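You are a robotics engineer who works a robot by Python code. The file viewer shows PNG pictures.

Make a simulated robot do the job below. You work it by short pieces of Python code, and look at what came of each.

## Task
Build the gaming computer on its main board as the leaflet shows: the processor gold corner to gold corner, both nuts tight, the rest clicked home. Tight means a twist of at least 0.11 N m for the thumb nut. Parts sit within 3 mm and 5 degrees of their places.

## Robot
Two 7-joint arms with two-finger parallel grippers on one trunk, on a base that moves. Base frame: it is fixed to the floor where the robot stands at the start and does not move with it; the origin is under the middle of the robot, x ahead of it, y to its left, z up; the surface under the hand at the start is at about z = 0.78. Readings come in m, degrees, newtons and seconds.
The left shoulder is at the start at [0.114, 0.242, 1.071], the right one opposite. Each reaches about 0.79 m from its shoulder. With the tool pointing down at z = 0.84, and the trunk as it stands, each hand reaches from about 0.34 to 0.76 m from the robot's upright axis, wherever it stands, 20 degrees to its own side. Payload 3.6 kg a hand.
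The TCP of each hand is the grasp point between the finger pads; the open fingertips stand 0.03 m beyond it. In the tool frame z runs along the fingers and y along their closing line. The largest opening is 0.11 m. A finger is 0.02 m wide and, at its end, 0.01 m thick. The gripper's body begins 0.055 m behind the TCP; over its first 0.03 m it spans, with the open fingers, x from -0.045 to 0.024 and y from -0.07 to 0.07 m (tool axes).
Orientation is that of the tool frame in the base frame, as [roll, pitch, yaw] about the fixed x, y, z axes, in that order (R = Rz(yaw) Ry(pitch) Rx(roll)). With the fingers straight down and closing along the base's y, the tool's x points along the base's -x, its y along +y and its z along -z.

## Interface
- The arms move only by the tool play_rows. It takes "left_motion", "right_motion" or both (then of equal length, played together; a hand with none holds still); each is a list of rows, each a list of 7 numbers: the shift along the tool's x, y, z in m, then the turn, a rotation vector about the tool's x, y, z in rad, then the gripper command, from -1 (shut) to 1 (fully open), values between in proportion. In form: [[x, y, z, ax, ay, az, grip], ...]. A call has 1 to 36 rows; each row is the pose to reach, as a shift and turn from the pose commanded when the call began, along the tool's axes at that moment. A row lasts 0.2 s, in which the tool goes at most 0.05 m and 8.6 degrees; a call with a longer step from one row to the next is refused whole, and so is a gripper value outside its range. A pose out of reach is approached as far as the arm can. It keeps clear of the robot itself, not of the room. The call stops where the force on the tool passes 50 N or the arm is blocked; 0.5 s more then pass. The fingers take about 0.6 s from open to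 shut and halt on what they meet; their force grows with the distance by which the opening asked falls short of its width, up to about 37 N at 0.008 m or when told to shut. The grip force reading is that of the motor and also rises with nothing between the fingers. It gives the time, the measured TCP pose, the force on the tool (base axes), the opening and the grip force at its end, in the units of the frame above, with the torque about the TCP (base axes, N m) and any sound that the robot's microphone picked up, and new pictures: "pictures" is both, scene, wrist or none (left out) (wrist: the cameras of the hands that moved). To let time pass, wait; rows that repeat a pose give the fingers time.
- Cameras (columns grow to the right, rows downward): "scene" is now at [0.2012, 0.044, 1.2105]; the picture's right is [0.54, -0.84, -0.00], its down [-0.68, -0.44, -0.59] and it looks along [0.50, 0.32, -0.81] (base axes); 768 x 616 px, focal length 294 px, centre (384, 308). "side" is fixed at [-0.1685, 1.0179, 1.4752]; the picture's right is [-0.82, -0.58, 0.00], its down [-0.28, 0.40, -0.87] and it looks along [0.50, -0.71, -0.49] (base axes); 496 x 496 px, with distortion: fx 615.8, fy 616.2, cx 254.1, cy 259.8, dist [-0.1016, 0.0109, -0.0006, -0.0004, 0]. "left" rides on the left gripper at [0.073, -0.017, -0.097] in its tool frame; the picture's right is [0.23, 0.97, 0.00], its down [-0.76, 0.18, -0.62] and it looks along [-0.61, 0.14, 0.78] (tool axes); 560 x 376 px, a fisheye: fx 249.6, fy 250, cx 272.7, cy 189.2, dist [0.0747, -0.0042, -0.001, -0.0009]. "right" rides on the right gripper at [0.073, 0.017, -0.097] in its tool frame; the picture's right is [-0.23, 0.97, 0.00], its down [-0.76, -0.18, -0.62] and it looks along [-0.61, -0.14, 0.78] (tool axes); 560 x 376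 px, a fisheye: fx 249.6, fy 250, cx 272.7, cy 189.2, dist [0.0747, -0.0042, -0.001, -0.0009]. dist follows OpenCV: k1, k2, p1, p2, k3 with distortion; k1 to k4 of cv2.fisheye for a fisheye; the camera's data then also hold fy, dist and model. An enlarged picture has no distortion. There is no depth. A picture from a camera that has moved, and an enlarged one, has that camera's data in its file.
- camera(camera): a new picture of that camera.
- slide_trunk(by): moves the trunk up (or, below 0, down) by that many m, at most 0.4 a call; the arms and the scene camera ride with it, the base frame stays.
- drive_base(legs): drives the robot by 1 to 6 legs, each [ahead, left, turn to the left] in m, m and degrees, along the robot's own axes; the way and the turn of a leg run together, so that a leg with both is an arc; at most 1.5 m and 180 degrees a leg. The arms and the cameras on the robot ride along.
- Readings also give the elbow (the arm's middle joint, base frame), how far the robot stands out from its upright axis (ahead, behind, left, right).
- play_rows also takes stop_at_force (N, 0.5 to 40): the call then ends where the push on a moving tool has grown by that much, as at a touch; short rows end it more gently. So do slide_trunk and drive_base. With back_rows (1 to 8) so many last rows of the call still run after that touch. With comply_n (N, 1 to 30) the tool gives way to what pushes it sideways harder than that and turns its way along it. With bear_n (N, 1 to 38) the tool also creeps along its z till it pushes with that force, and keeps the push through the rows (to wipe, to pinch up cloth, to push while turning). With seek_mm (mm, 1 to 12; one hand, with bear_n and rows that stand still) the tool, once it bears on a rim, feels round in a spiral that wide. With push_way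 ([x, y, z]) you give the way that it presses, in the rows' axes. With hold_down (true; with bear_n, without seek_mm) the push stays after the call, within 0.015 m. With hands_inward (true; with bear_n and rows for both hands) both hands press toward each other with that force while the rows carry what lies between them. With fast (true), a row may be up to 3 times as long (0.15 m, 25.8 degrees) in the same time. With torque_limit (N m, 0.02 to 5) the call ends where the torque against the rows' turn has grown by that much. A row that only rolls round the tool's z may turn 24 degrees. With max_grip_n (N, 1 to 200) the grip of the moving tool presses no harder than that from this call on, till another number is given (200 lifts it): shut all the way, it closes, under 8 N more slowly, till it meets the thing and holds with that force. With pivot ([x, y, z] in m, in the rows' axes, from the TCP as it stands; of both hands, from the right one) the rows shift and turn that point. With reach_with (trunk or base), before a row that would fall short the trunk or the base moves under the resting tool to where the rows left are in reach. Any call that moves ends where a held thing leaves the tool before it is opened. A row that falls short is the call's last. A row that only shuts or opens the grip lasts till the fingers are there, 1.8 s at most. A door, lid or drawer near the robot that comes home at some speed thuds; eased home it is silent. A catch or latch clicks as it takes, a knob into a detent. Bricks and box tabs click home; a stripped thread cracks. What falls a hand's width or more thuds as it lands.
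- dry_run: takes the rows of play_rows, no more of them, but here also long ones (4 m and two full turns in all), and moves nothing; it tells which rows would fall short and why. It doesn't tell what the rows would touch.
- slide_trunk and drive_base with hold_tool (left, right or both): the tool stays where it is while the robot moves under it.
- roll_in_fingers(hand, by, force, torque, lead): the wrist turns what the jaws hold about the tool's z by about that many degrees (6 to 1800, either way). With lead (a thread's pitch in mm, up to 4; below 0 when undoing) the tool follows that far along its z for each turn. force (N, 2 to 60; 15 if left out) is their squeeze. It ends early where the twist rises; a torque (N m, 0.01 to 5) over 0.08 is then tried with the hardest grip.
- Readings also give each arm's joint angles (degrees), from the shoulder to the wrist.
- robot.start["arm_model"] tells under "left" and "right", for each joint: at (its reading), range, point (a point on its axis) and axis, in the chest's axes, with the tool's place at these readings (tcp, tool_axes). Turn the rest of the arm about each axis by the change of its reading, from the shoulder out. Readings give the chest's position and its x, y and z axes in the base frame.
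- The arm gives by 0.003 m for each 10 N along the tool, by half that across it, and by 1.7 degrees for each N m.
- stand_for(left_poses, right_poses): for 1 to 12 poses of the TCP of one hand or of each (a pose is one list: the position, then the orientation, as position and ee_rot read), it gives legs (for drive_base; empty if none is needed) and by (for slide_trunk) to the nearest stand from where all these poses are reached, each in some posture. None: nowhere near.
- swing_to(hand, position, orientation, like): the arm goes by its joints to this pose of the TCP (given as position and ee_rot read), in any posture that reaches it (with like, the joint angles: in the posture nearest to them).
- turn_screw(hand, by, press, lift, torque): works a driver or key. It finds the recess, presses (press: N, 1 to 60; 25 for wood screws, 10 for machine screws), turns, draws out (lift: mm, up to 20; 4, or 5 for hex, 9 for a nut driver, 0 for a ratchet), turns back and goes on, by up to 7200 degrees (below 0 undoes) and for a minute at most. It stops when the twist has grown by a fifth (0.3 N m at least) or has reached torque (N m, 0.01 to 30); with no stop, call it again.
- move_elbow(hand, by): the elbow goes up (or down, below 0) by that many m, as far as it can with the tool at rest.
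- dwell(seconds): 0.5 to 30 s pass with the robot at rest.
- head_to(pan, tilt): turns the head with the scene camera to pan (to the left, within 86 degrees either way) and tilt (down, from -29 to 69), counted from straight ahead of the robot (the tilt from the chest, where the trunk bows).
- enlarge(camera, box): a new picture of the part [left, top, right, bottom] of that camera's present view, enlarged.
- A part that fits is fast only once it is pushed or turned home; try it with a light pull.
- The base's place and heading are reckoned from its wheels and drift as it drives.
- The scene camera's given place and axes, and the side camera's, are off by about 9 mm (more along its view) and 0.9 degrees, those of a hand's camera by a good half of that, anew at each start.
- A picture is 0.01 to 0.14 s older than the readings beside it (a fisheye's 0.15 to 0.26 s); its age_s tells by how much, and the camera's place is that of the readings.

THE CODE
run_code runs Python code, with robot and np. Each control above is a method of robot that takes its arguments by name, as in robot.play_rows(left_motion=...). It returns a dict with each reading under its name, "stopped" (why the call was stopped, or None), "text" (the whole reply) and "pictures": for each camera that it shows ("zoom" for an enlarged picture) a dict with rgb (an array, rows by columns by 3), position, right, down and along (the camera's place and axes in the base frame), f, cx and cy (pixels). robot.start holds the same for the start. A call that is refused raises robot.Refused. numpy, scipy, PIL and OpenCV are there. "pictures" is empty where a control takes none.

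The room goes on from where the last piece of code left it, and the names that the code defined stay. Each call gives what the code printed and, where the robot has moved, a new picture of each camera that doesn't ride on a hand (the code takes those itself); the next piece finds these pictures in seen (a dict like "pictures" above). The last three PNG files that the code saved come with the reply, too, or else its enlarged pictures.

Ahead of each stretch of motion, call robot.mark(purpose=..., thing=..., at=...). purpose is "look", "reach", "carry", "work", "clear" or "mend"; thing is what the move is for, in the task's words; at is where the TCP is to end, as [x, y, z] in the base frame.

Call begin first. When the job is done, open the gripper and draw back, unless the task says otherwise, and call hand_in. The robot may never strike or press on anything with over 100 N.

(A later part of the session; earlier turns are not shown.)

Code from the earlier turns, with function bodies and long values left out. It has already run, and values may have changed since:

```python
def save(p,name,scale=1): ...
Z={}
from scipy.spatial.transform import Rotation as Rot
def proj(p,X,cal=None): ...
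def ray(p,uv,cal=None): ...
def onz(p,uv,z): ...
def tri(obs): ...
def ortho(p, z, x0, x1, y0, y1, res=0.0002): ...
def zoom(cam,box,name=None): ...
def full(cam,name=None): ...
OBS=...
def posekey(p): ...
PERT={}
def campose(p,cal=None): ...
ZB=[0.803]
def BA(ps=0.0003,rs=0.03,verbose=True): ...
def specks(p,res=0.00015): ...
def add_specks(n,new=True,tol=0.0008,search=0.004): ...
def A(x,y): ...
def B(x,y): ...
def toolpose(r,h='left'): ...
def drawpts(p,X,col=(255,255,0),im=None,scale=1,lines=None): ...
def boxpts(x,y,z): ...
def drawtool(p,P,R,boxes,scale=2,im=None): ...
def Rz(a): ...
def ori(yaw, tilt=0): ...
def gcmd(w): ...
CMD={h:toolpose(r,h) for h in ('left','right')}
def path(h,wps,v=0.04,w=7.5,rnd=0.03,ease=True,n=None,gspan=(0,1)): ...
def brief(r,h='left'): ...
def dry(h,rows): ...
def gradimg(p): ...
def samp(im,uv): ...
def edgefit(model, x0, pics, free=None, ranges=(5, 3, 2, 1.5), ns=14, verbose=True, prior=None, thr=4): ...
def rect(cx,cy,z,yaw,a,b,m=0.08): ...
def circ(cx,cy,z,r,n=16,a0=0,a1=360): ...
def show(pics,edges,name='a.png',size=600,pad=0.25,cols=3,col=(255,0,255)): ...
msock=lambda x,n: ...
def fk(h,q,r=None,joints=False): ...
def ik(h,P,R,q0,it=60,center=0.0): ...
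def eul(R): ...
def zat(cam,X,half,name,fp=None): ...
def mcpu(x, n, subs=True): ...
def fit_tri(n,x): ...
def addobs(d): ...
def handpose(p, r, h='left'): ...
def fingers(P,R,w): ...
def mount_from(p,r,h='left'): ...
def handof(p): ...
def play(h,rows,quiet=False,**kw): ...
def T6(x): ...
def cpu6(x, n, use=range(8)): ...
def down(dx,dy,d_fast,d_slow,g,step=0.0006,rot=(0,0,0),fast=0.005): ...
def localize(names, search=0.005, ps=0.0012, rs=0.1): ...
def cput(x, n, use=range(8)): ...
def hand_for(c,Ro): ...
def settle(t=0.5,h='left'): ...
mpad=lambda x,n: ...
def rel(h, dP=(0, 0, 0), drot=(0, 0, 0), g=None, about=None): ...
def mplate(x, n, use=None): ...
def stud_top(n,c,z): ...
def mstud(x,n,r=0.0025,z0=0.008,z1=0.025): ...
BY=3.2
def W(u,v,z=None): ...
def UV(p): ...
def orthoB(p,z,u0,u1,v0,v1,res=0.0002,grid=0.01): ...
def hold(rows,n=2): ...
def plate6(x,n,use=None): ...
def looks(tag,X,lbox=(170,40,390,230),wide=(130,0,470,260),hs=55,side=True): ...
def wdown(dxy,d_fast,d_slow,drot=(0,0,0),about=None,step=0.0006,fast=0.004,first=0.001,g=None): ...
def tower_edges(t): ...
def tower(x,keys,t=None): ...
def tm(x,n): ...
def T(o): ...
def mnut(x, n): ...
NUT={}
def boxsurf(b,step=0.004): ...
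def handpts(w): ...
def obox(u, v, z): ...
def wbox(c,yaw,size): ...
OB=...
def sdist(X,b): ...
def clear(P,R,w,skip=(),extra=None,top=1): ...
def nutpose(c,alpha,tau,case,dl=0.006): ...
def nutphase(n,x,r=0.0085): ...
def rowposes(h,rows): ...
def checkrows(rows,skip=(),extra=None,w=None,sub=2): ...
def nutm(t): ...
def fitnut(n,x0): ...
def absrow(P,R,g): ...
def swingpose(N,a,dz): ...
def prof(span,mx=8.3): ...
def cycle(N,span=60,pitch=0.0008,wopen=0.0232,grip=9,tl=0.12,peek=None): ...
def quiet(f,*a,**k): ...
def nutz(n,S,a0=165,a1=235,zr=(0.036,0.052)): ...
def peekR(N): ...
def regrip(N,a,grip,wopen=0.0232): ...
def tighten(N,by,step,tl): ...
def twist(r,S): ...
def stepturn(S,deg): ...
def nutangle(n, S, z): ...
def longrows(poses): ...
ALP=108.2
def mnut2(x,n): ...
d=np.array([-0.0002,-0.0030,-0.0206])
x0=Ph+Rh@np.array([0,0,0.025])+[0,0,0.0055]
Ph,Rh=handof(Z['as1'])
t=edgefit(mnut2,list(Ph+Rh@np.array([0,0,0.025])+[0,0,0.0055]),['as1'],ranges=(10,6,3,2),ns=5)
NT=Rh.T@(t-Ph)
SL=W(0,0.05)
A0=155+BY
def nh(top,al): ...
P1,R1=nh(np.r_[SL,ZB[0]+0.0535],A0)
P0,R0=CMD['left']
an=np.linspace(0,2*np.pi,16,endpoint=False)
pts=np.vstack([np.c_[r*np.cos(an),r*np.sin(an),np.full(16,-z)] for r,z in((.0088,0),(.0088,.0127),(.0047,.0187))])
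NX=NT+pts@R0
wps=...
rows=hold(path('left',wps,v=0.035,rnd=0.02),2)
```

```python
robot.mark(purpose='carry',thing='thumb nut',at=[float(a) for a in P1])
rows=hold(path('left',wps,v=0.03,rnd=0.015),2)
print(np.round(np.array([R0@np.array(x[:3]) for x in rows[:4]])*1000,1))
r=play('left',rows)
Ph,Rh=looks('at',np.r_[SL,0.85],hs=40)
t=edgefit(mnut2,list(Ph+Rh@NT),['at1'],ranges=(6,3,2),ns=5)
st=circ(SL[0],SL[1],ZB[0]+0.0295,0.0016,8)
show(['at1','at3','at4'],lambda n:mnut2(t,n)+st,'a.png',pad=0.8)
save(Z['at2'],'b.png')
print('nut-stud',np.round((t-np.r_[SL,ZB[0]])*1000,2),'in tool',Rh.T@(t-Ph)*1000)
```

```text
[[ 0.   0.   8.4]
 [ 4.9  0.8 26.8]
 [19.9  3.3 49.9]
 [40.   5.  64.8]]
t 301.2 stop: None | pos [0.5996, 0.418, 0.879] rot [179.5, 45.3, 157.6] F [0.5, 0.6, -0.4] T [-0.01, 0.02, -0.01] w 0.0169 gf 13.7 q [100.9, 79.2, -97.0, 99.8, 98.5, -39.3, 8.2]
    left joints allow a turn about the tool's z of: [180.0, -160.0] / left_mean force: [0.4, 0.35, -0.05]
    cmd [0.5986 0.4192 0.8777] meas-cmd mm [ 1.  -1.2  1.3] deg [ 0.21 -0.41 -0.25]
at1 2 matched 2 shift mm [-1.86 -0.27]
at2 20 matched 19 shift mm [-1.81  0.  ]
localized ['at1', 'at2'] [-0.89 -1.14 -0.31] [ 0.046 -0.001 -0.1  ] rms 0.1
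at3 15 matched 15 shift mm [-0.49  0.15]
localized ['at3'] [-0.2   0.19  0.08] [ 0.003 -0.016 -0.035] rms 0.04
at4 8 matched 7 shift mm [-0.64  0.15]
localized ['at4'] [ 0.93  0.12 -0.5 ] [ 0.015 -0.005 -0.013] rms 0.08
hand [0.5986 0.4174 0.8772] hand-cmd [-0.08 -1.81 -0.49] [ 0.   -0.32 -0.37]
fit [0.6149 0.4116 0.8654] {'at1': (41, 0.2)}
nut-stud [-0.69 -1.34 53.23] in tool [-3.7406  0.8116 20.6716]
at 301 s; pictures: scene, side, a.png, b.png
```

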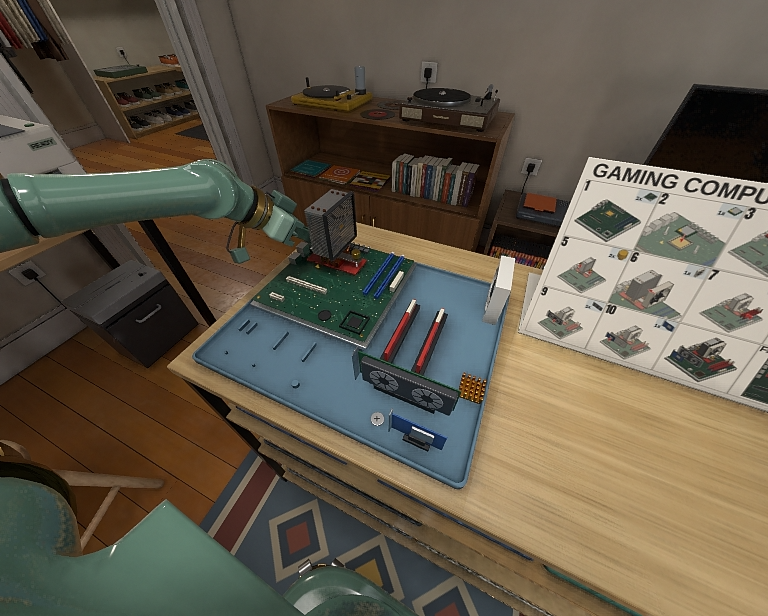

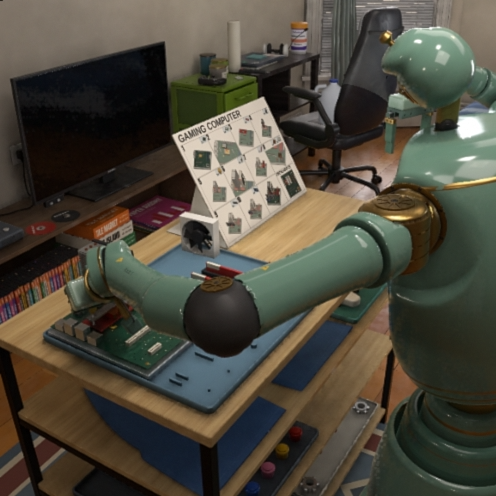

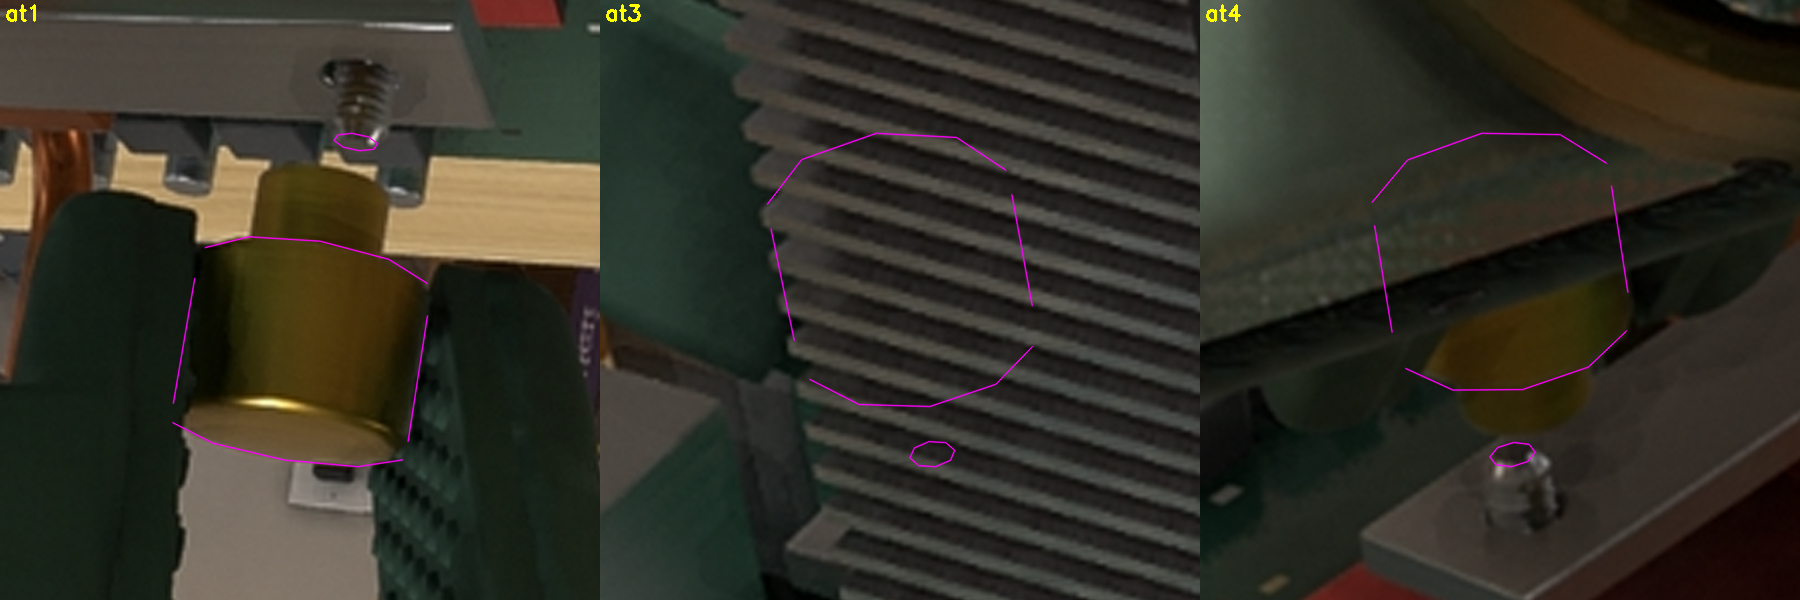

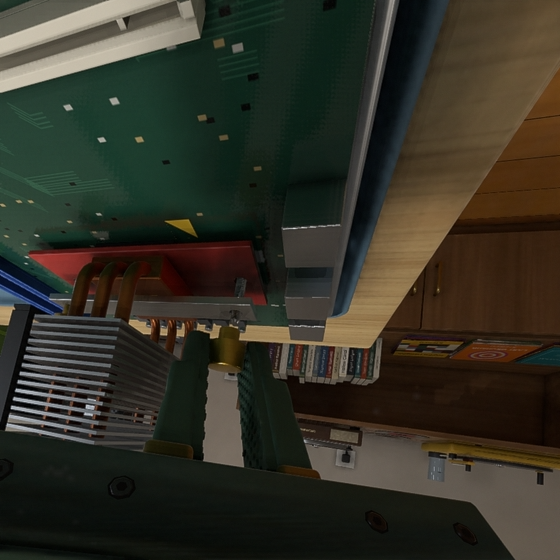

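```python
CMD['left']=(Ph,Rh)
robot.mark(purpose='carry',thing='thumb nut',at=[float(a) for a in Ph+[0.0007,0.0014,-0.0058]])
rows=wdown((0.0007,0.00145),0.003,0.0048,drot=(0,0.3,0),about=t,step=0.0005)
r=play('left',rows,stop_at_force=2.0)
Ph,Rh=looks('au',np.r_[SL,0.85],hs=40)
t=edgefit(mnut2,list(Ph+Rh@np.array([-0.0039,0.0007,0.0209])),['au1'],ranges=(6,3,2),ns=5)
show(['au1','au4'],lambda n:mnut2(t,n)+st,'a.png',pad=0.8)
print('nut-stud',np.round((t-np.r_[SL,ZB[0]])*1000,2),'in tool',Rh.T@(t-Ph)*1000)
```

```text
t 303.6 stop: stopped in row 9 (left hand): the force on the tool changed by as much as was asked; the commanded pose now lies on the row's line, as far along as the tool got | pos [0.601, 0.4209, 0.8763] rot [179.5, 45.3, 157.6] F [-0.6, -0.1, -0.1] T [0.02, 0.02, 0.0] w 0.0169 gf 14.1 q [100.4, 79.0, -96.9, 99.2, 98.8, -38.8, 7.4]
    left joints allow a turn about the tool's z of: [180.0, -160.0] / stopped in row 9 (left hand): the force on the tool changed by as much as was asked; the commanded pose now lies on the row's line, as far along as the tool got
    cmd [0.5993 0.4188 0.8763] meas-cmd mm [1.7 2.1 0. ] deg [ 0.21 -0.39  0.13]
au1 no match
au2 18 matched 1 shift mm [ 3.67 -2.9 ]
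localized ['au1', 'au2'] [0.32 1.68 0.87] [-0.028  0.016 -0.011] rms 0.05
au3 15 matched 15 shift mm [-0.27 -0.1 ]
localized ['au3'] [-0.19  0.16  0.36] [-0.     0.003  0.015] rms 0.05
au4 8 matched 7 shift mm [ 0.57 -0.22]
localized ['au4'] [-0.04 -0.07  0.18] [0.009 0.026 0.02 ] rms 0.05
hand [0.6023 0.4199 0.8776] hand-cmd [2.95 1.07 1.35] [ 0.1  -0.4  -0.07]
fit [0.6198 0.4138 0.8653] {'au1': (45, 0.22)}
nut-stud [ 4.14  0.83 53.15] in tool [-4.206   0.8997 21.8392]
at 304 s; pictures: scene, side, a.png
```

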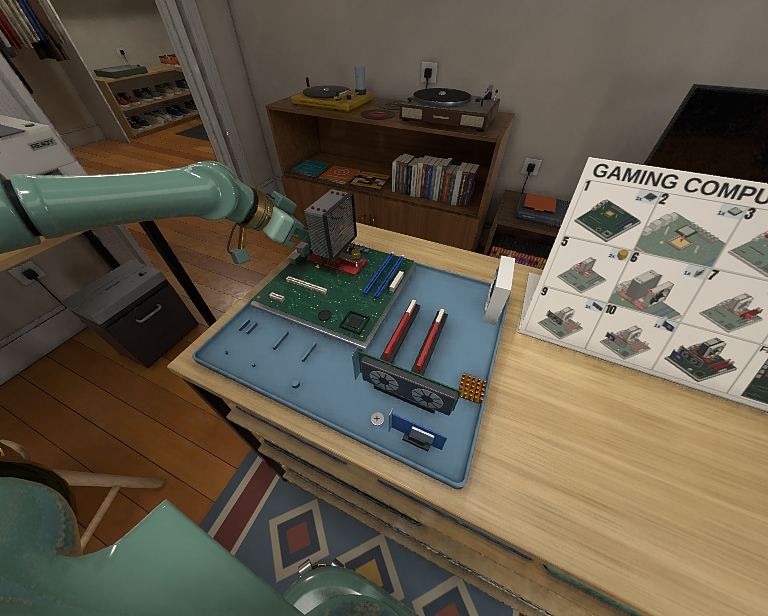

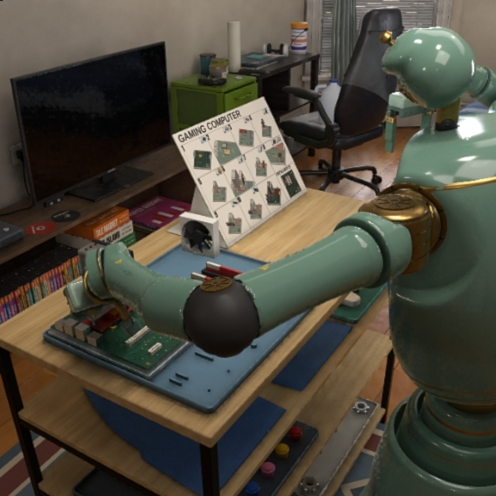

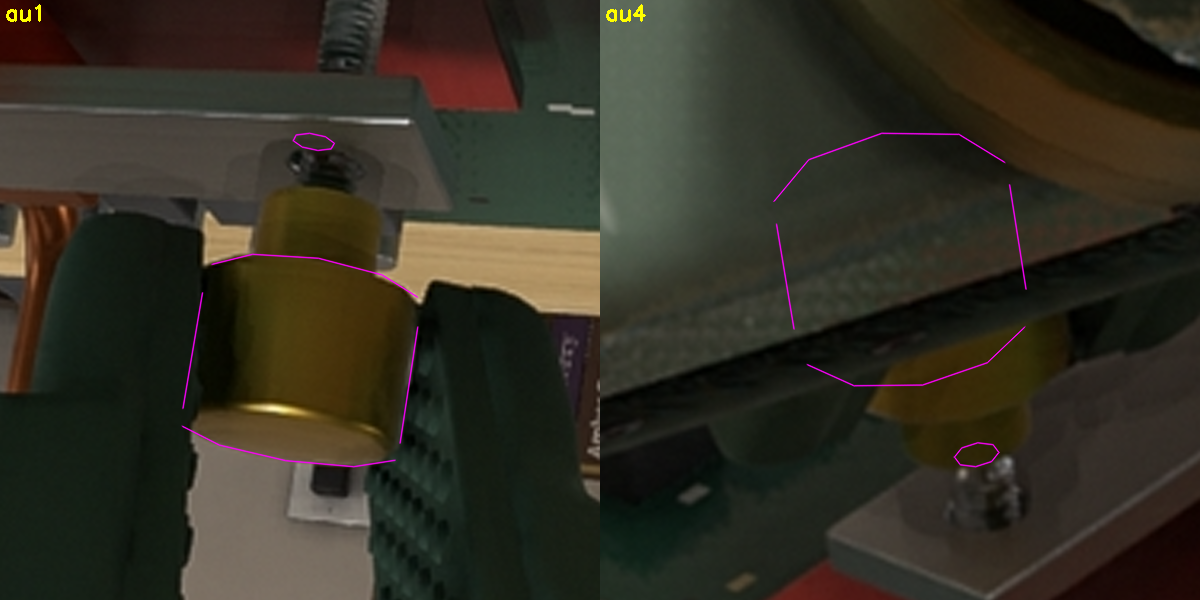

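```python
import io,contextlib
def unobs(n):
    for k in OBS: OBS[k].pop(n,None)
def localize2(names,ps=0.002,rs=0.1,zs=(0,-.0015,.0015,-.003,.003,-.0045,.0045)):
    key=posekey(Z[names[0]]);best=None
    Rc=campose(Z[names[0]])[1]
    for dz in zs:
        for n in names: unobs(n)
        PERT[key]=np.r_[Rc.T@[0,0,dz],0,0,0]
        with contextlib.redirect_stdout(io.StringIO()):
            for n in names: add_specks(n,search=0.007,new=False)
        c=sum(1 for k in OBS for n in names if n in OBS[k])
        if best is None or c>best[0]: best=(c,dz)
    for n in names: unobs(n)
    PERT[key]=np.r_[Rc.T@[0,0,best[1]],0,0,0]
    localize(names,search=0.007,ps=ps,rs=rs)
    for n in names: unobs(n)
    localize(names,search=0.002,ps=ps,rs=rs)
localize2(['au1','au2'])
Ph,Rh=handof(Z['au1']);print(Ph,np.round((Ph-CMD['left'][0])*1000,2))
t=edgefit(mnut2,list(Ph+Rh@np.array([-0.0039,0.0007,0.0209])),['au1'],ranges=(6,3,2),ns=5)
show(['au1','au4'],lambda n:mnut2(t,n)+st,'a.png',pad=0.8)
print('nut-stud',np.round((t-np.r_[SL,ZB[0]])*1000,2),'in tool',Rh.T@(t-Ph)*1000)
```

```text
au1 3 matched 3 shift mm [-1.07 -0.86]
au2 18 matched 17 shift mm [-1.1  -0.94]
localized ['au1', 'au2'] [-0.2  -3.99 -0.25] [ 0.275 -0.005 -0.077] rms 0.14
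au1 3 matched 3 shift mm [-0.01  0.  ]
au2 18 matched 17 shift mm [-0.03  0.01]
localized ['au1', 'au2'] [-0.21 -3.99 -0.25] [ 0.274 -0.005 -0.075] rms 0.14
[0.6001 0.4188 0.8717] [ 0.8  0.  -4.6]
fit [0.6178 0.4126 0.8591] {'au1': (45, 0.21)}
nut-stud [ 2.2  -0.33 47.03] in tool [-4.3518  0.9383 22.1016]
at 304 s; pictures: a.png
```

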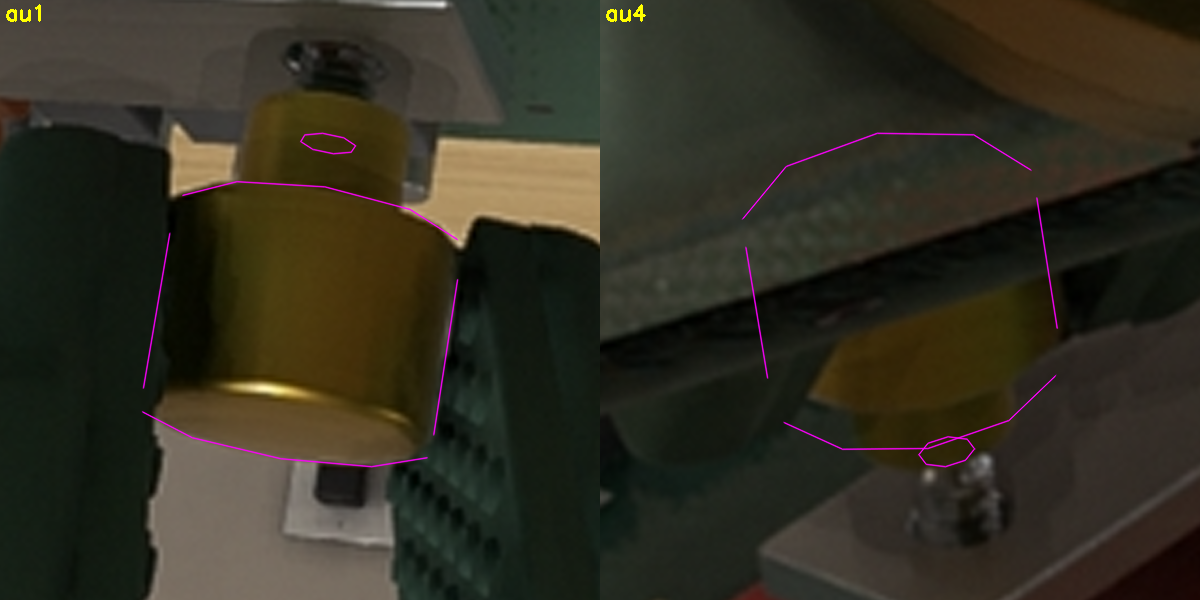

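```python
settle(0.5)
def looks(tag,X,lbox=(170,40,390,230),wide=(130,0,470,260),hs=55,side=True):
    zoom('left',list(lbox),tag+'1');zoom('left',list(wide),tag+'2');zat('scene',X,hs,tag+'3')
    if side: zat('side',X,hs*0.9,tag+'4')
    for g in([tag+'1',tag+'2'],[tag+'3'])+(([tag+'4'],) if side else ()):
        try:
            with contextlib.redirect_stdout(io.StringIO()) as f:
                (localize2 if len(g)==2 else localize)(g)
            print(' | '.join(f.getvalue().strip().split('\n')[-len(g)-1:]))
        except Exception as e: print(g,'not localized',e)
    Ph,Rh=handof(Z[tag+'1']);print('hand',Ph,'hand-cmd',np.round((Ph-CMD['left'][0])*1000,2),np.round(np.degrees(Rot.from_matrix(Rh@CMD['left'][1].T).as_rotvec()),2));return Ph,Rh
Ph,Rh=looks('av',np.r_[SL,0.85],hs=40)
def mneck(x,n,r=0.0049):
    o=campose(Z[n])[0];d=o[:2]-np.array(x[:2]);d/=np.linalg.norm(d);t=np.array([-d[1],d[0]]);a=np.degrees(np.arctan2(d[1],d[0]))
    return [(np.r_[x[:2]+s*r*t,x[2]-0.0160],np.r_[x[:2]+s*r*t,x[2]-0.0182]) for s in(1,-1)]+circ(x[0],x[1],x[2]-0.0187,r-0.0002,4,a-70,a+70)
t=edgefit(mnut2,list(Ph+Rh@np.array([-0.0039,0.0007,0.0209])),['av1'],ranges=(6,3,2),ns=5)
st=circ(SL[0],SL[1],ZB[0]+0.0295,0.0016,8)+circ(SL[0],SL[1],ZB[0]+0.0242,0.003,8)
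show(['av1','av4'],lambda n:mnut2(t,n)+mneck(t,n)+st,'a.png',pad=0.3,size=800)
print('nut-stud',np.round((t-np.r_[SL,ZB[0]])*1000,2),'in tool',Rh.T@(t-Ph)*1000)
```

```text
t 304.1 stop: None | pos [0.5991, 0.42, 0.8757] rot [179.5, 45.3, 157.6] F [-0.4, -0.5, -1.2] T [0.01, 0.01, -0.02] w 0.0169 gf 13.9 q [100.4, 79.1, -96.9, 99.4, 98.8, -38.8, 7.4]
    left_mean force: [-0.1, -0.1, -0.12]
av1 3 matched 3 shift mm [0.01 0.  ] | av2 17 matched 16 shift mm [-0.02  0.  ] | localized ['av1', 'av2'] [-0.43 -0.24  0.24] [ 0.023  0.003 -0.042] rms 0.08
av3 15 matched 15 shift mm [-0.29  0.01] | localized ['av3'] [-0.16  0.22  0.17] [ 0.005 -0.006  0.013] rms 0.05
av4 8 matched 7 shift mm [-0.29  0.12] | localized ['av4'] [ 0.31  0.12 -0.18] [0.011 0.019 0.028] rms 0.05
hand [0.5997 0.4197 0.8747] hand-cmd [ 0.37  0.86 -1.6 ] [ 0.07 -0.32 -0.06]
fit [0.6169 0.4136 0.8624] {'av1': (43, 0.23)}
nut-stud [ 1.32  0.68 50.24] in tool [-4.0853  0.871  21.6309]
at 304 s; pictures: scene, side, a.png
```

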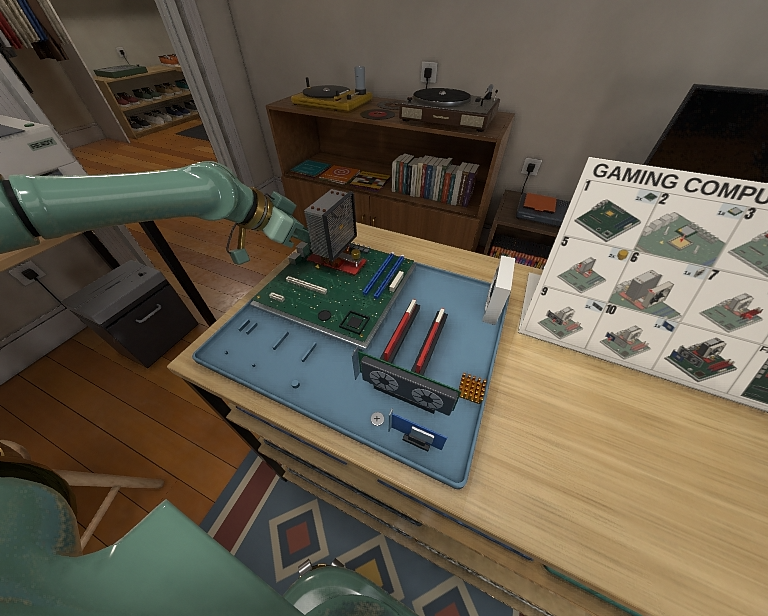

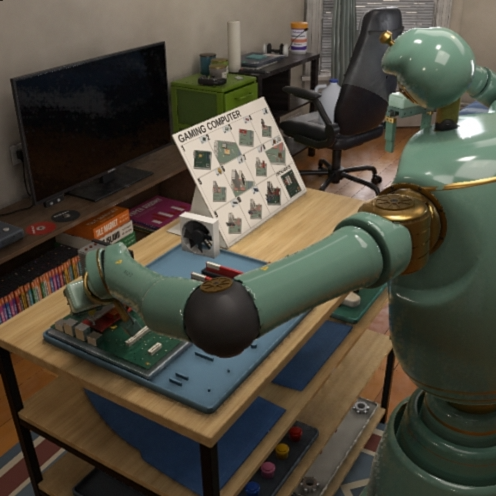

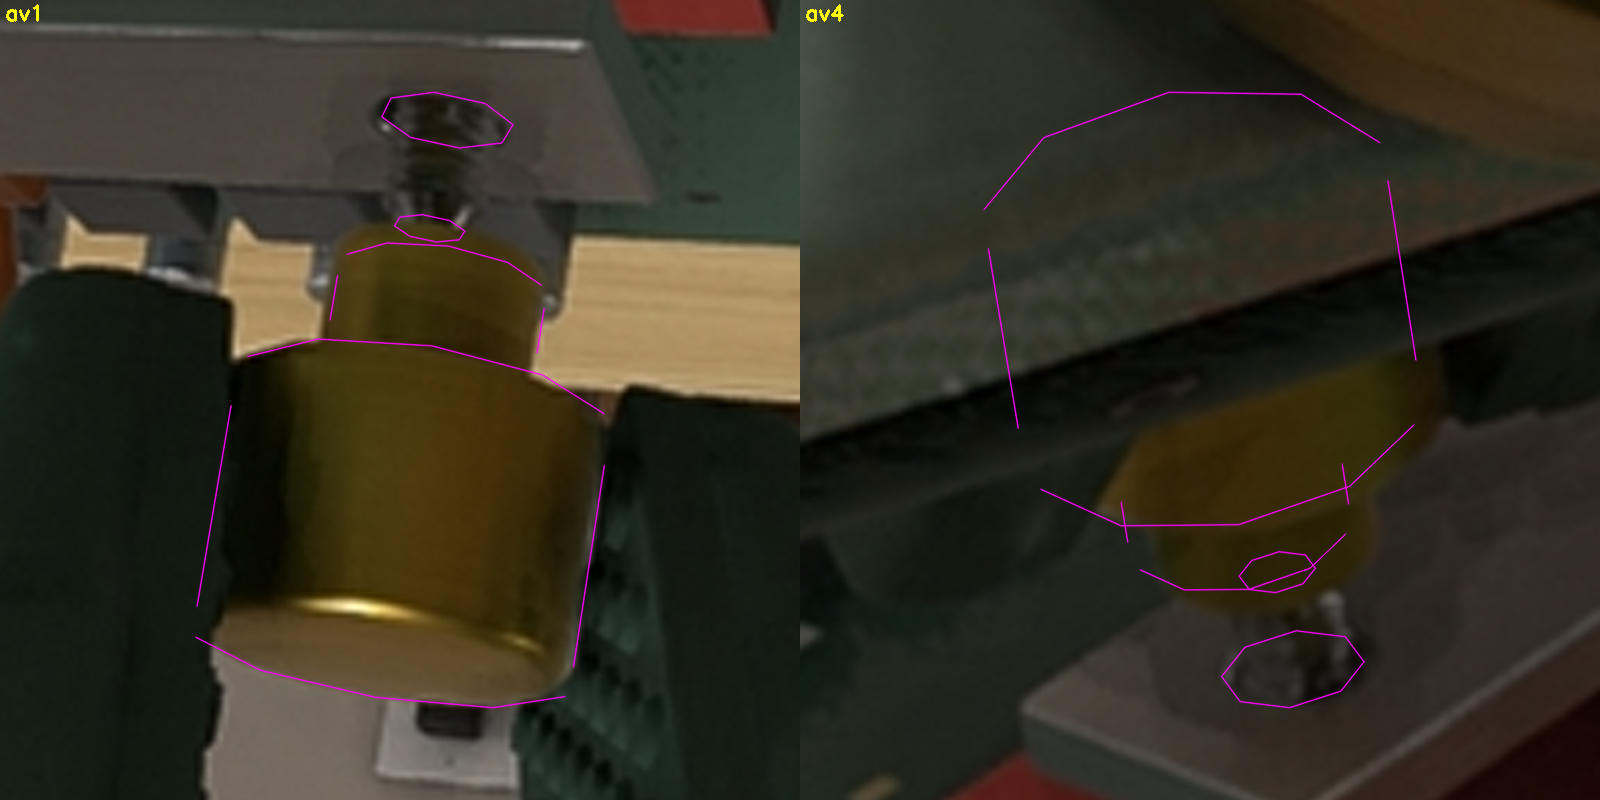

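```python
CMD['left']=(Ph,Rh)
Pc=Ph+[-0.00045,-0.0006,0]
NL=dict(S=SL,P=Pc,R=Rh,dz=0,n=0)
robot.mark(purpose='work',thing='thumb nut',at=[float(a) for a in swingpose(NL,-60,-0.0047)[0]])
rows=[absrow(*swingpose(NL,0,-z),-1.0) for z in (0.0008,0.002,0.003,0.0038,0.0045)]
rows+=[absrow(*swingpose(NL,-60*k,-0.0045-0.0002*k),-1.0) for k in prof(60)]
rows=hold(rows,2)
r=play('left',rows)
Ph,Rh=looks('aw',np.r_[SL,0.85],hs=40)
t=edgefit(mnut2,list(Ph+Rh@np.array([-0.0041,0.0008,0.0212])),['aw1'],ranges=(6,3,2),ns=5)
show(['aw1','aw4'],lambda n:mnut2(t,n)+mneck(t,n)+st,'a.png',pad=0.3,size=800)
print('nut-stud',np.round((t-np.r_[SL,ZB[0]])*1000,2),'in tool',Rh.T@(t-Ph)*1000)
```

```text
t 307.4 stop: None | pos [0.6127, 0.4296, 0.8715] rot [179.9, 45.4, 98.2] F [0.1, -2.2, 3.7] T [-0.05, 0.06, 0.05] w 0.0169 gf 14.6 q [89.8, 52.4, -73.4, 40.6, 161.4, -109.9, -60.7]
    left joints allow a turn about the tool's z of: [120.0, -230.0] / left_mean force: [0.55, -0.66, 3.38]
    cmd [0.6127 0.4302 0.87  ] meas-cmd mm [-0.  -0.6  1.5] deg [-0.13  0.1   0.51]
aw1 17 matched 15 shift mm [0.01 0.  ] | aw2 19 matched 16 shift mm [-0.05  0.05] | localized ['aw1', 'aw2'] [ 0.89 -0.94  0.83] [ 0.088 -0.011 -0.208] rms 0.09
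aw3 16 matched 16 shift mm [-0.13  0.05] | localized ['aw3'] [-0.28  0.26  0.29] [0.017 0.006 0.029] rms 0.05
aw4 8 matched 6 shift mm [ 0.12 -0.07] | localized ['aw4'] [-0.14  0.29  0.06] [0.002 0.046 0.111] rms 0.11
hand [0.6127 0.4297 0.8718] hand-cmd [ 0.   -0.42  1.83] [-0.04  0.34  0.35]
fit [0.6176 0.407  0.8578] {'aw1': (47, 0.33)}
nut-stud [ 1.99 -5.88 45.67] in tool [-6.3387  1.6374 26.3163]
at 307 s; pictures: scene, side, a.png
```

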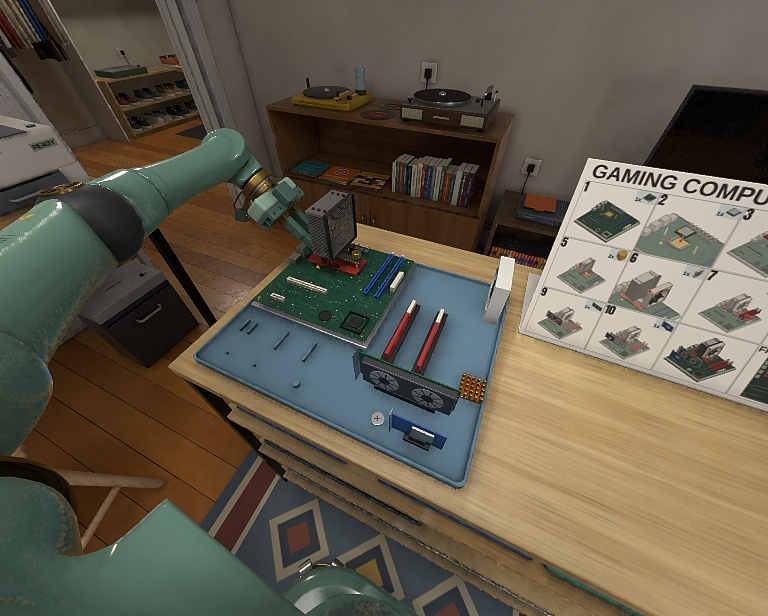

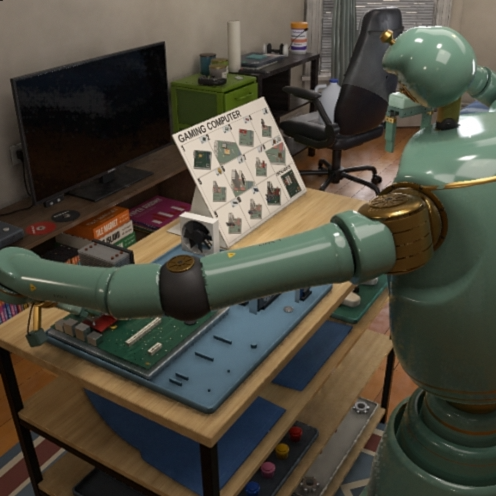

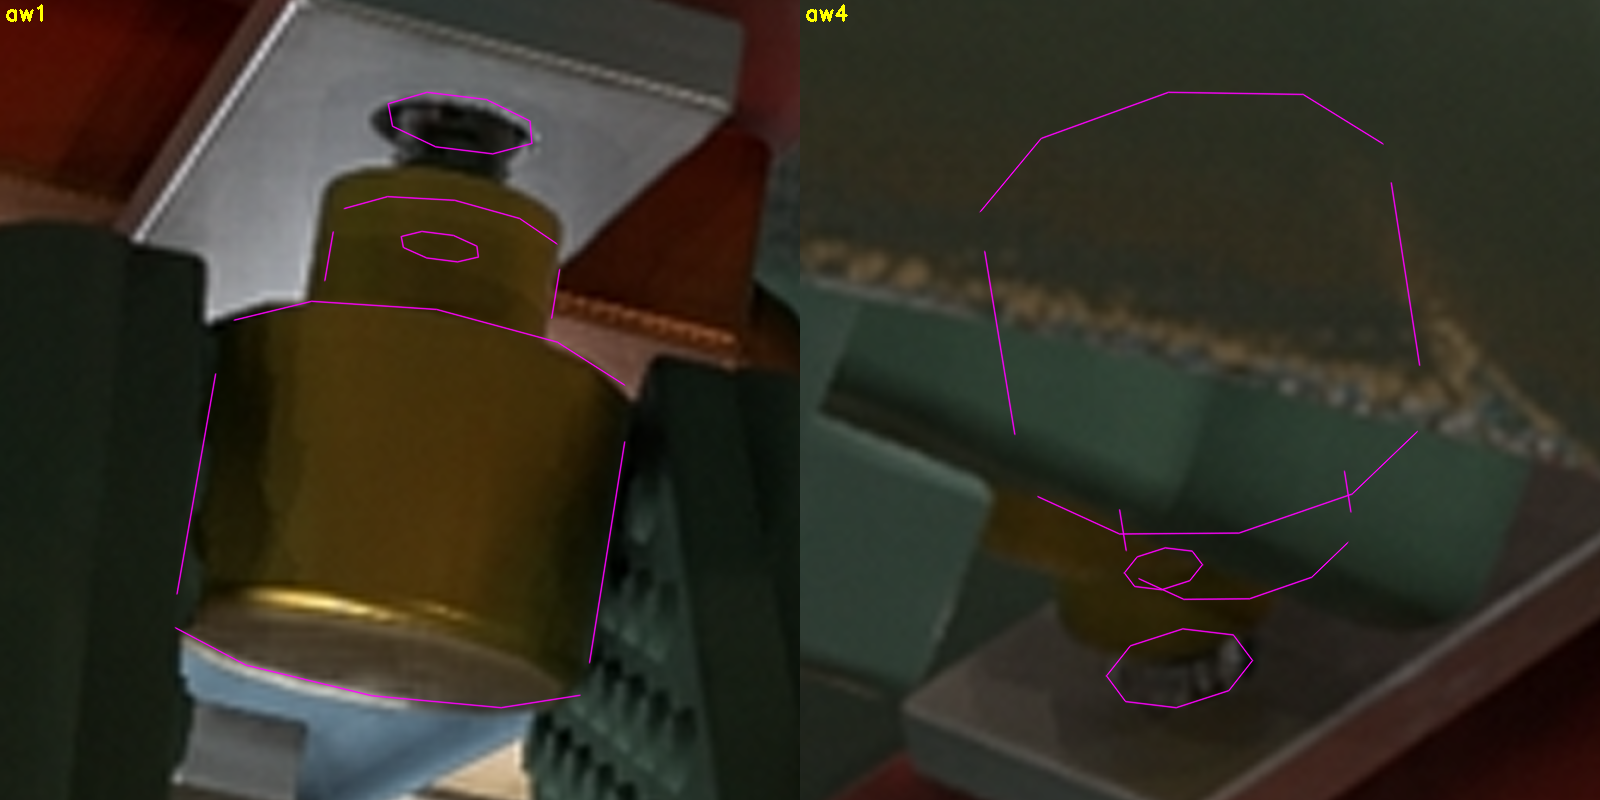

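```python
NL=dict(S=SL,P=CMD['left'][0].copy(),R=CMD['left'][1].copy(),dz=0,n=1)
robot.mark(purpose='work',thing='thumb nut',at=[float(a) for a in NL['P']+[0,0,0.003]])
r=play('left',hold([absrow(*swingpose(NL,0,z),-1.0) for z in (0.001,0.002,0.0028,0.0033)],2))
Ph,Rh=looks('ax',np.r_[SL,0.85],hs=40)
zz=nutz('ax1',SL);print('nut top',(zz-ZB[0])*1000,(nutz('aw1',SL)-ZB[0])*1000)
t=np.r_[SL,zz]
show(['ax1','ax4'],lambda n:mnut2(t,n)+mneck(t,n)+st,'a.png',pad=0.3,size=800)
```

```text
t 308.7 stop: None | pos [0.6129, 0.4294, 0.8717] rot [-179.7, 44.9, 98.2] F [-2.5, -1.8, -3.3] T [-0.05, -0.01, -0.06] w 0.0169 gf 14.6 q [87.0, 51.7, -64.9, 40.9, 156.7, -113.3, -57.3]
    left joints allow a turn about the tool's z of: [130.0, -230.0] / left_mean force: [-2.77, -2.53, -2.62]
    cmd [0.6127 0.4302 0.8733] meas-cmd mm [ 0.2 -0.8 -1.6] deg [0.33 0.45 0.22]
ax1 15 matched 14 shift mm [ 0.02 -0.02] | ax2 22 matched 19 shift mm [-0.03  0.09] | localized ['ax1', 'ax2'] [ 0.6  -0.5   1.23] [ 0.081 -0.013  0.052] rms 0.11
ax3 16 matched 16 shift mm [-0.19 -0.02] | localized ['ax3'] [-0.16  0.28  0.26] [ 0.013 -0.002  0.026] rms 0.05
ax4 7 matched 5 shift mm [ 0.25 -0.08] | localized ['ax4'] [ 0.07 -0.1   0.07] [0.013 0.018 0.009] rms 0.04
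hand [0.613  0.4295 0.8718] hand-cmd [ 0.29 -0.67 -1.44] [0.42 0.6  0.03]
nut top 47.079999999999565 47.27999999999965
at 309 s; pictures: scene, side, a.png
```

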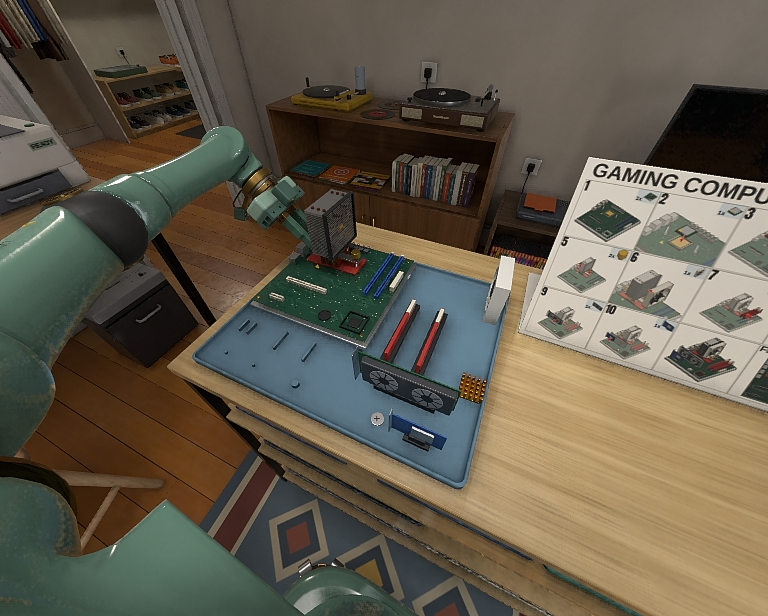

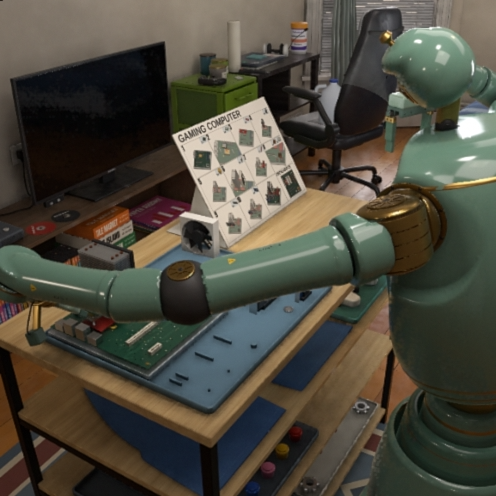

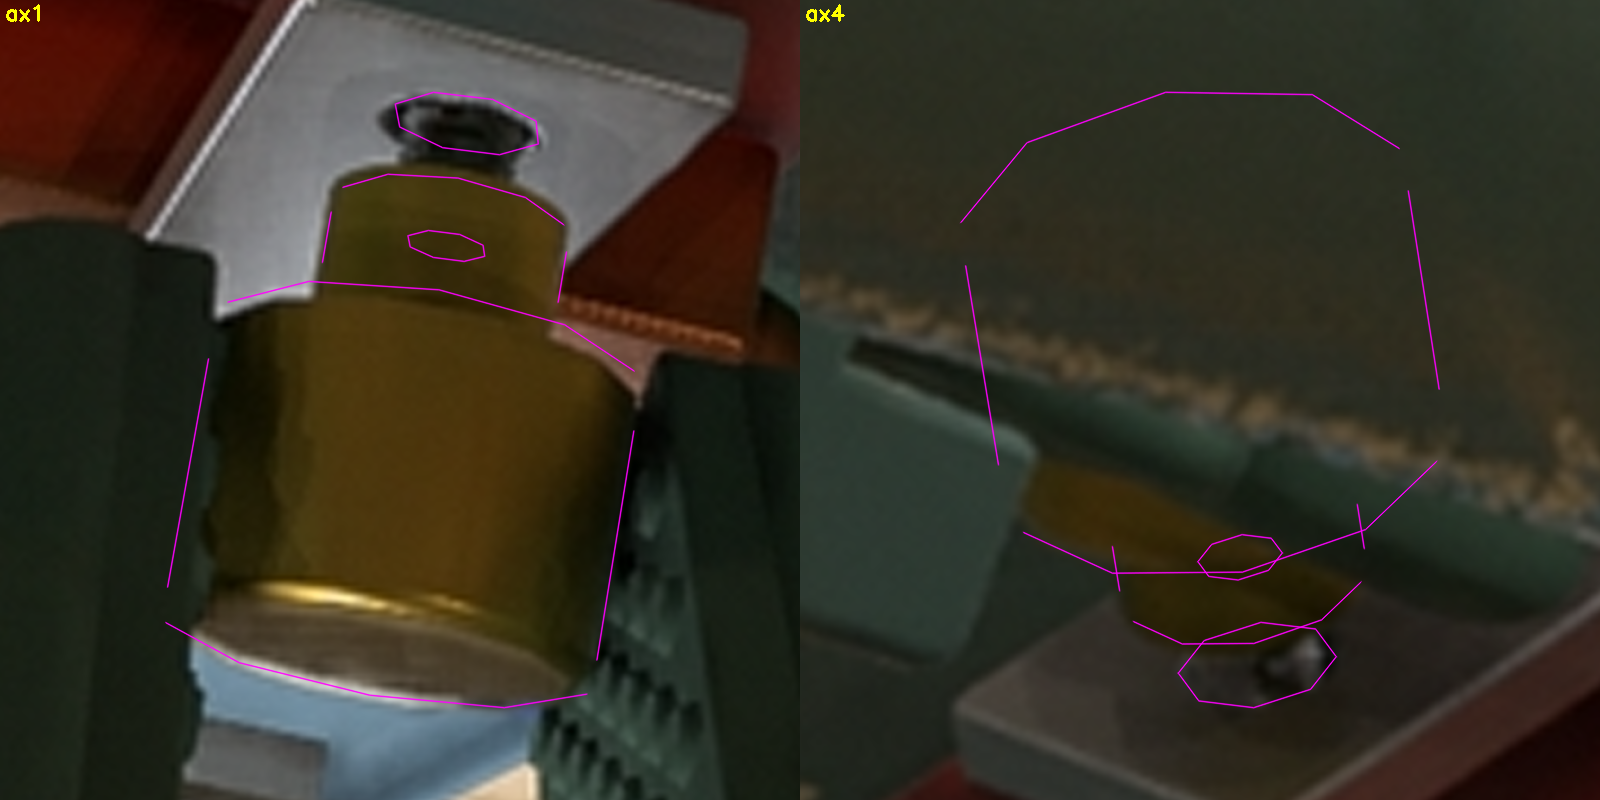

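```python
NL['P']=NL['P']+[0,-0.0003,0.0017];NL['dz']=0
robot.mark(purpose='work',thing='thumb nut',at=[float(a) for a in NL['P']+[0,0,-0.003]])
def nuth(tag):
    zoom('left',[170,40,390,230],tag+'1');zoom('left',[130,0,470,260],tag+'2')
    with contextlib.redirect_stdout(io.StringIO()): localize2([tag+'1',tag+'2'],zs=(0,-.002,.002))
    Ph,Rh=handof(Z[tag+'1']);z=nutz(tag+'1',SL);print('   nut top',round((z-ZB[0])*1000,2),'hand-cmd',np.round((Ph-CMD['left'][0])*1000,2));return z
for i in range(5):
    r,tw=cycle(NL,pitch=0.00078)
    if r['stopped']: break
z=nuth('nl%d_'%NL['n'])
show(['nl%d_1'%NL['n']],lambda n:mnut2(np.r_[SL,z],n)+st,'a.png',pad=0.6)
```

```text
2 t 314.9 grip F [0.4, 0.9, 0.2] w 0.017 | end F [1.89, 4.18, 0.38] twist 0.006 w 0.0172 gf 9.0 []
3 t 320.9 grip F [0.5, 3.1, 2.1] w 0.0171 | end F [1.38, 3.9, 0.99] twist 0.045 w 0.0168 gf 8.2 []
4 t 327.4 grip F [0.6, 2.6, 1.4] w 0.0171 | end F [0.51, 4.03, 0.73] twist 0.03 w 0.0168 gf 7.4 []
5 t 334.1 grip F [0.3, 2.2, 0.0] w 0.0173 | end F [1.47, 4.49, 0.27] twist 0.012 w 0.0171 gf 9.6 []
6 t 339.9 grip F [2.2, 1.6, -0.1] w 0.0171 | end F [2.31, 4.4, 1.12] twist -0.032 w 0.0173 gf 9.3 []
   nut top 46.76 hand-cmd [-0.18  1.1   0.36]
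at 340 s; pictures: scene, side, a.png
```

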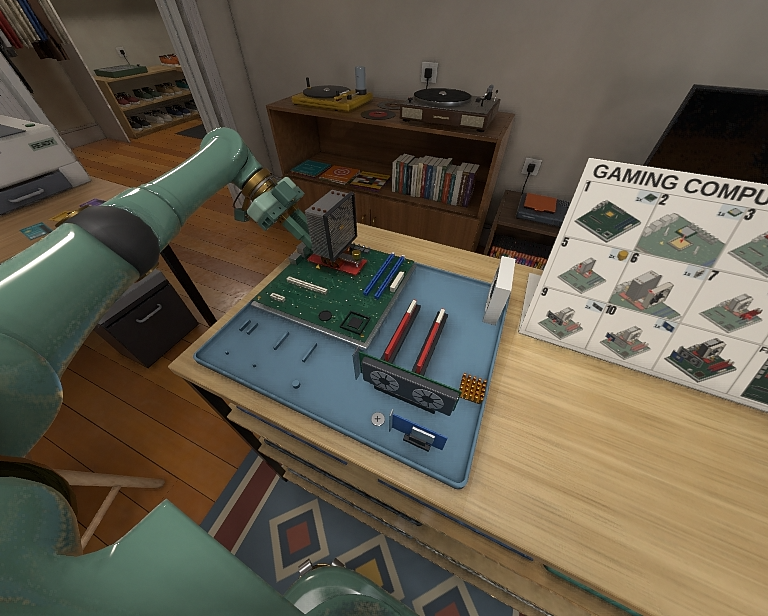

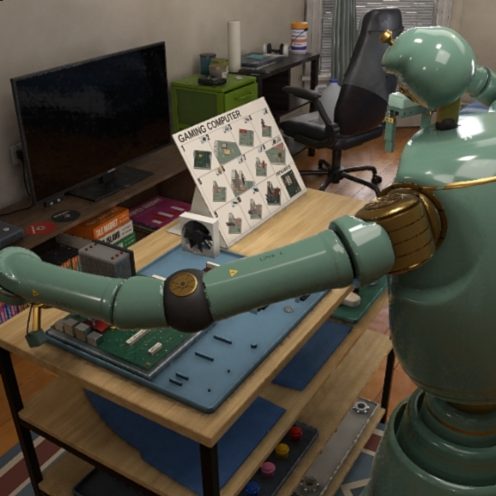

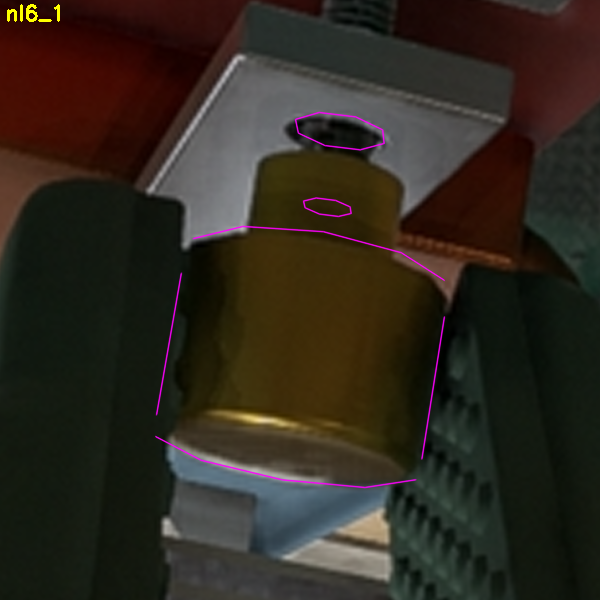

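```python
NL['P']=NL['P']+[0.0003,0.0007,0.0001]
for i in range(12):
    r,tw=cycle(NL,pitch=0.00078)
    if r['stopped']: break
    if NL['n']%3==0: z=nuth('nl%d_'%NL['n'])
show(['nl%d_1'%k for k in(12,15,18) if 'nl%d_1'%k in Z],lambda n:mnut2(np.r_[SL,z],n)+st,'a.png',pad=0.6)
```

```text
7 t 346.0 grip F [1.6, 1.0, -0.5] w 0.0173 | end F [-0.76, 2.38, 0.45] twist -0.003 w 0.0173 gf 10.0 []
8 t 351.7 grip F [1.6, 1.1, -0.1] w 0.0173 | end F [-0.82, 1.24, 0.88] twist -0.049 w 0.0172 gf 9.7 []
9 t 357.4 grip F [2.2, 2.2, 1.3] w 0.0171 | end F [1.07, 4.55, 1.7] twist 0.009 w 0.0169 gf 8.5 []
   nut top 46.36 hand-cmd [-0.38  0.93  0.8 ]
10 t 363.5 grip F [0.6, 3.3, 0.6] w 0.0171 | end F [0.82, 4.33, 0.52] twist -0.016 w 0.0166 gf 8.8 []
11 t 369.8 grip F [1.5, 0.9, 0.2] w 0.0172 | end F [-1.2, 3.11, 0.9] twist -0.017 w 0.0168 gf 8.3 []
12 t 375.6 grip F [0.5, 1.7, 1.4] w 0.017 | end F [1.92, 4.29, 1.55] twist -0.025 w 0.0169 gf 9.0 []
   nut top 46.04 hand-cmd [-0.48  1.24  0.54]
13 t 381.7 grip F [1.3, 3.0, 2.0] w 0.0169 | end F [2.27, 4.75, 0.35] twist -0.022 w 0.0169 gf 8.9 []
14 t 388.0 grip F [1.4, 2.3, -0.1] w 0.0169 | end F [-1.04, 2.55, 0.44] twist -0.008 w 0.0173 gf 9.4 []
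15 t 393.7 grip F [1.4, 2.1, 0.1] w 0.0173 | end F [2.03, 3.41, 0.4] twist 0.025 w 0.017 gf 8.9 []
   nut top 45.76 hand-cmd [-0.43  0.59 -0.05]
16 t 399.8 grip F [0.6, 1.4, 1.5] w 0.0173 | end F [-1.82, 3.39, 0.71] twist 0.003 w 0.0169 gf 8.6 []
17 t 405.6 grip F [1.9, 0.7, -0.3] w 0.017 | end F [1.65, 4.45, 0.85] twist -0.001 w 0.0173 gf 8.8 []
18 t 411.6 grip F [0.9, 0.7, 1.0] w 0.0173 | end F [1.21, 4.5, -0.21] twist 0.007 w 0.0173 gf 8.7 []
   nut top 45.4 hand-cmd [-0.45  0.7  -0.3 ]
at 412 s; pictures: scene, side, a.png
```

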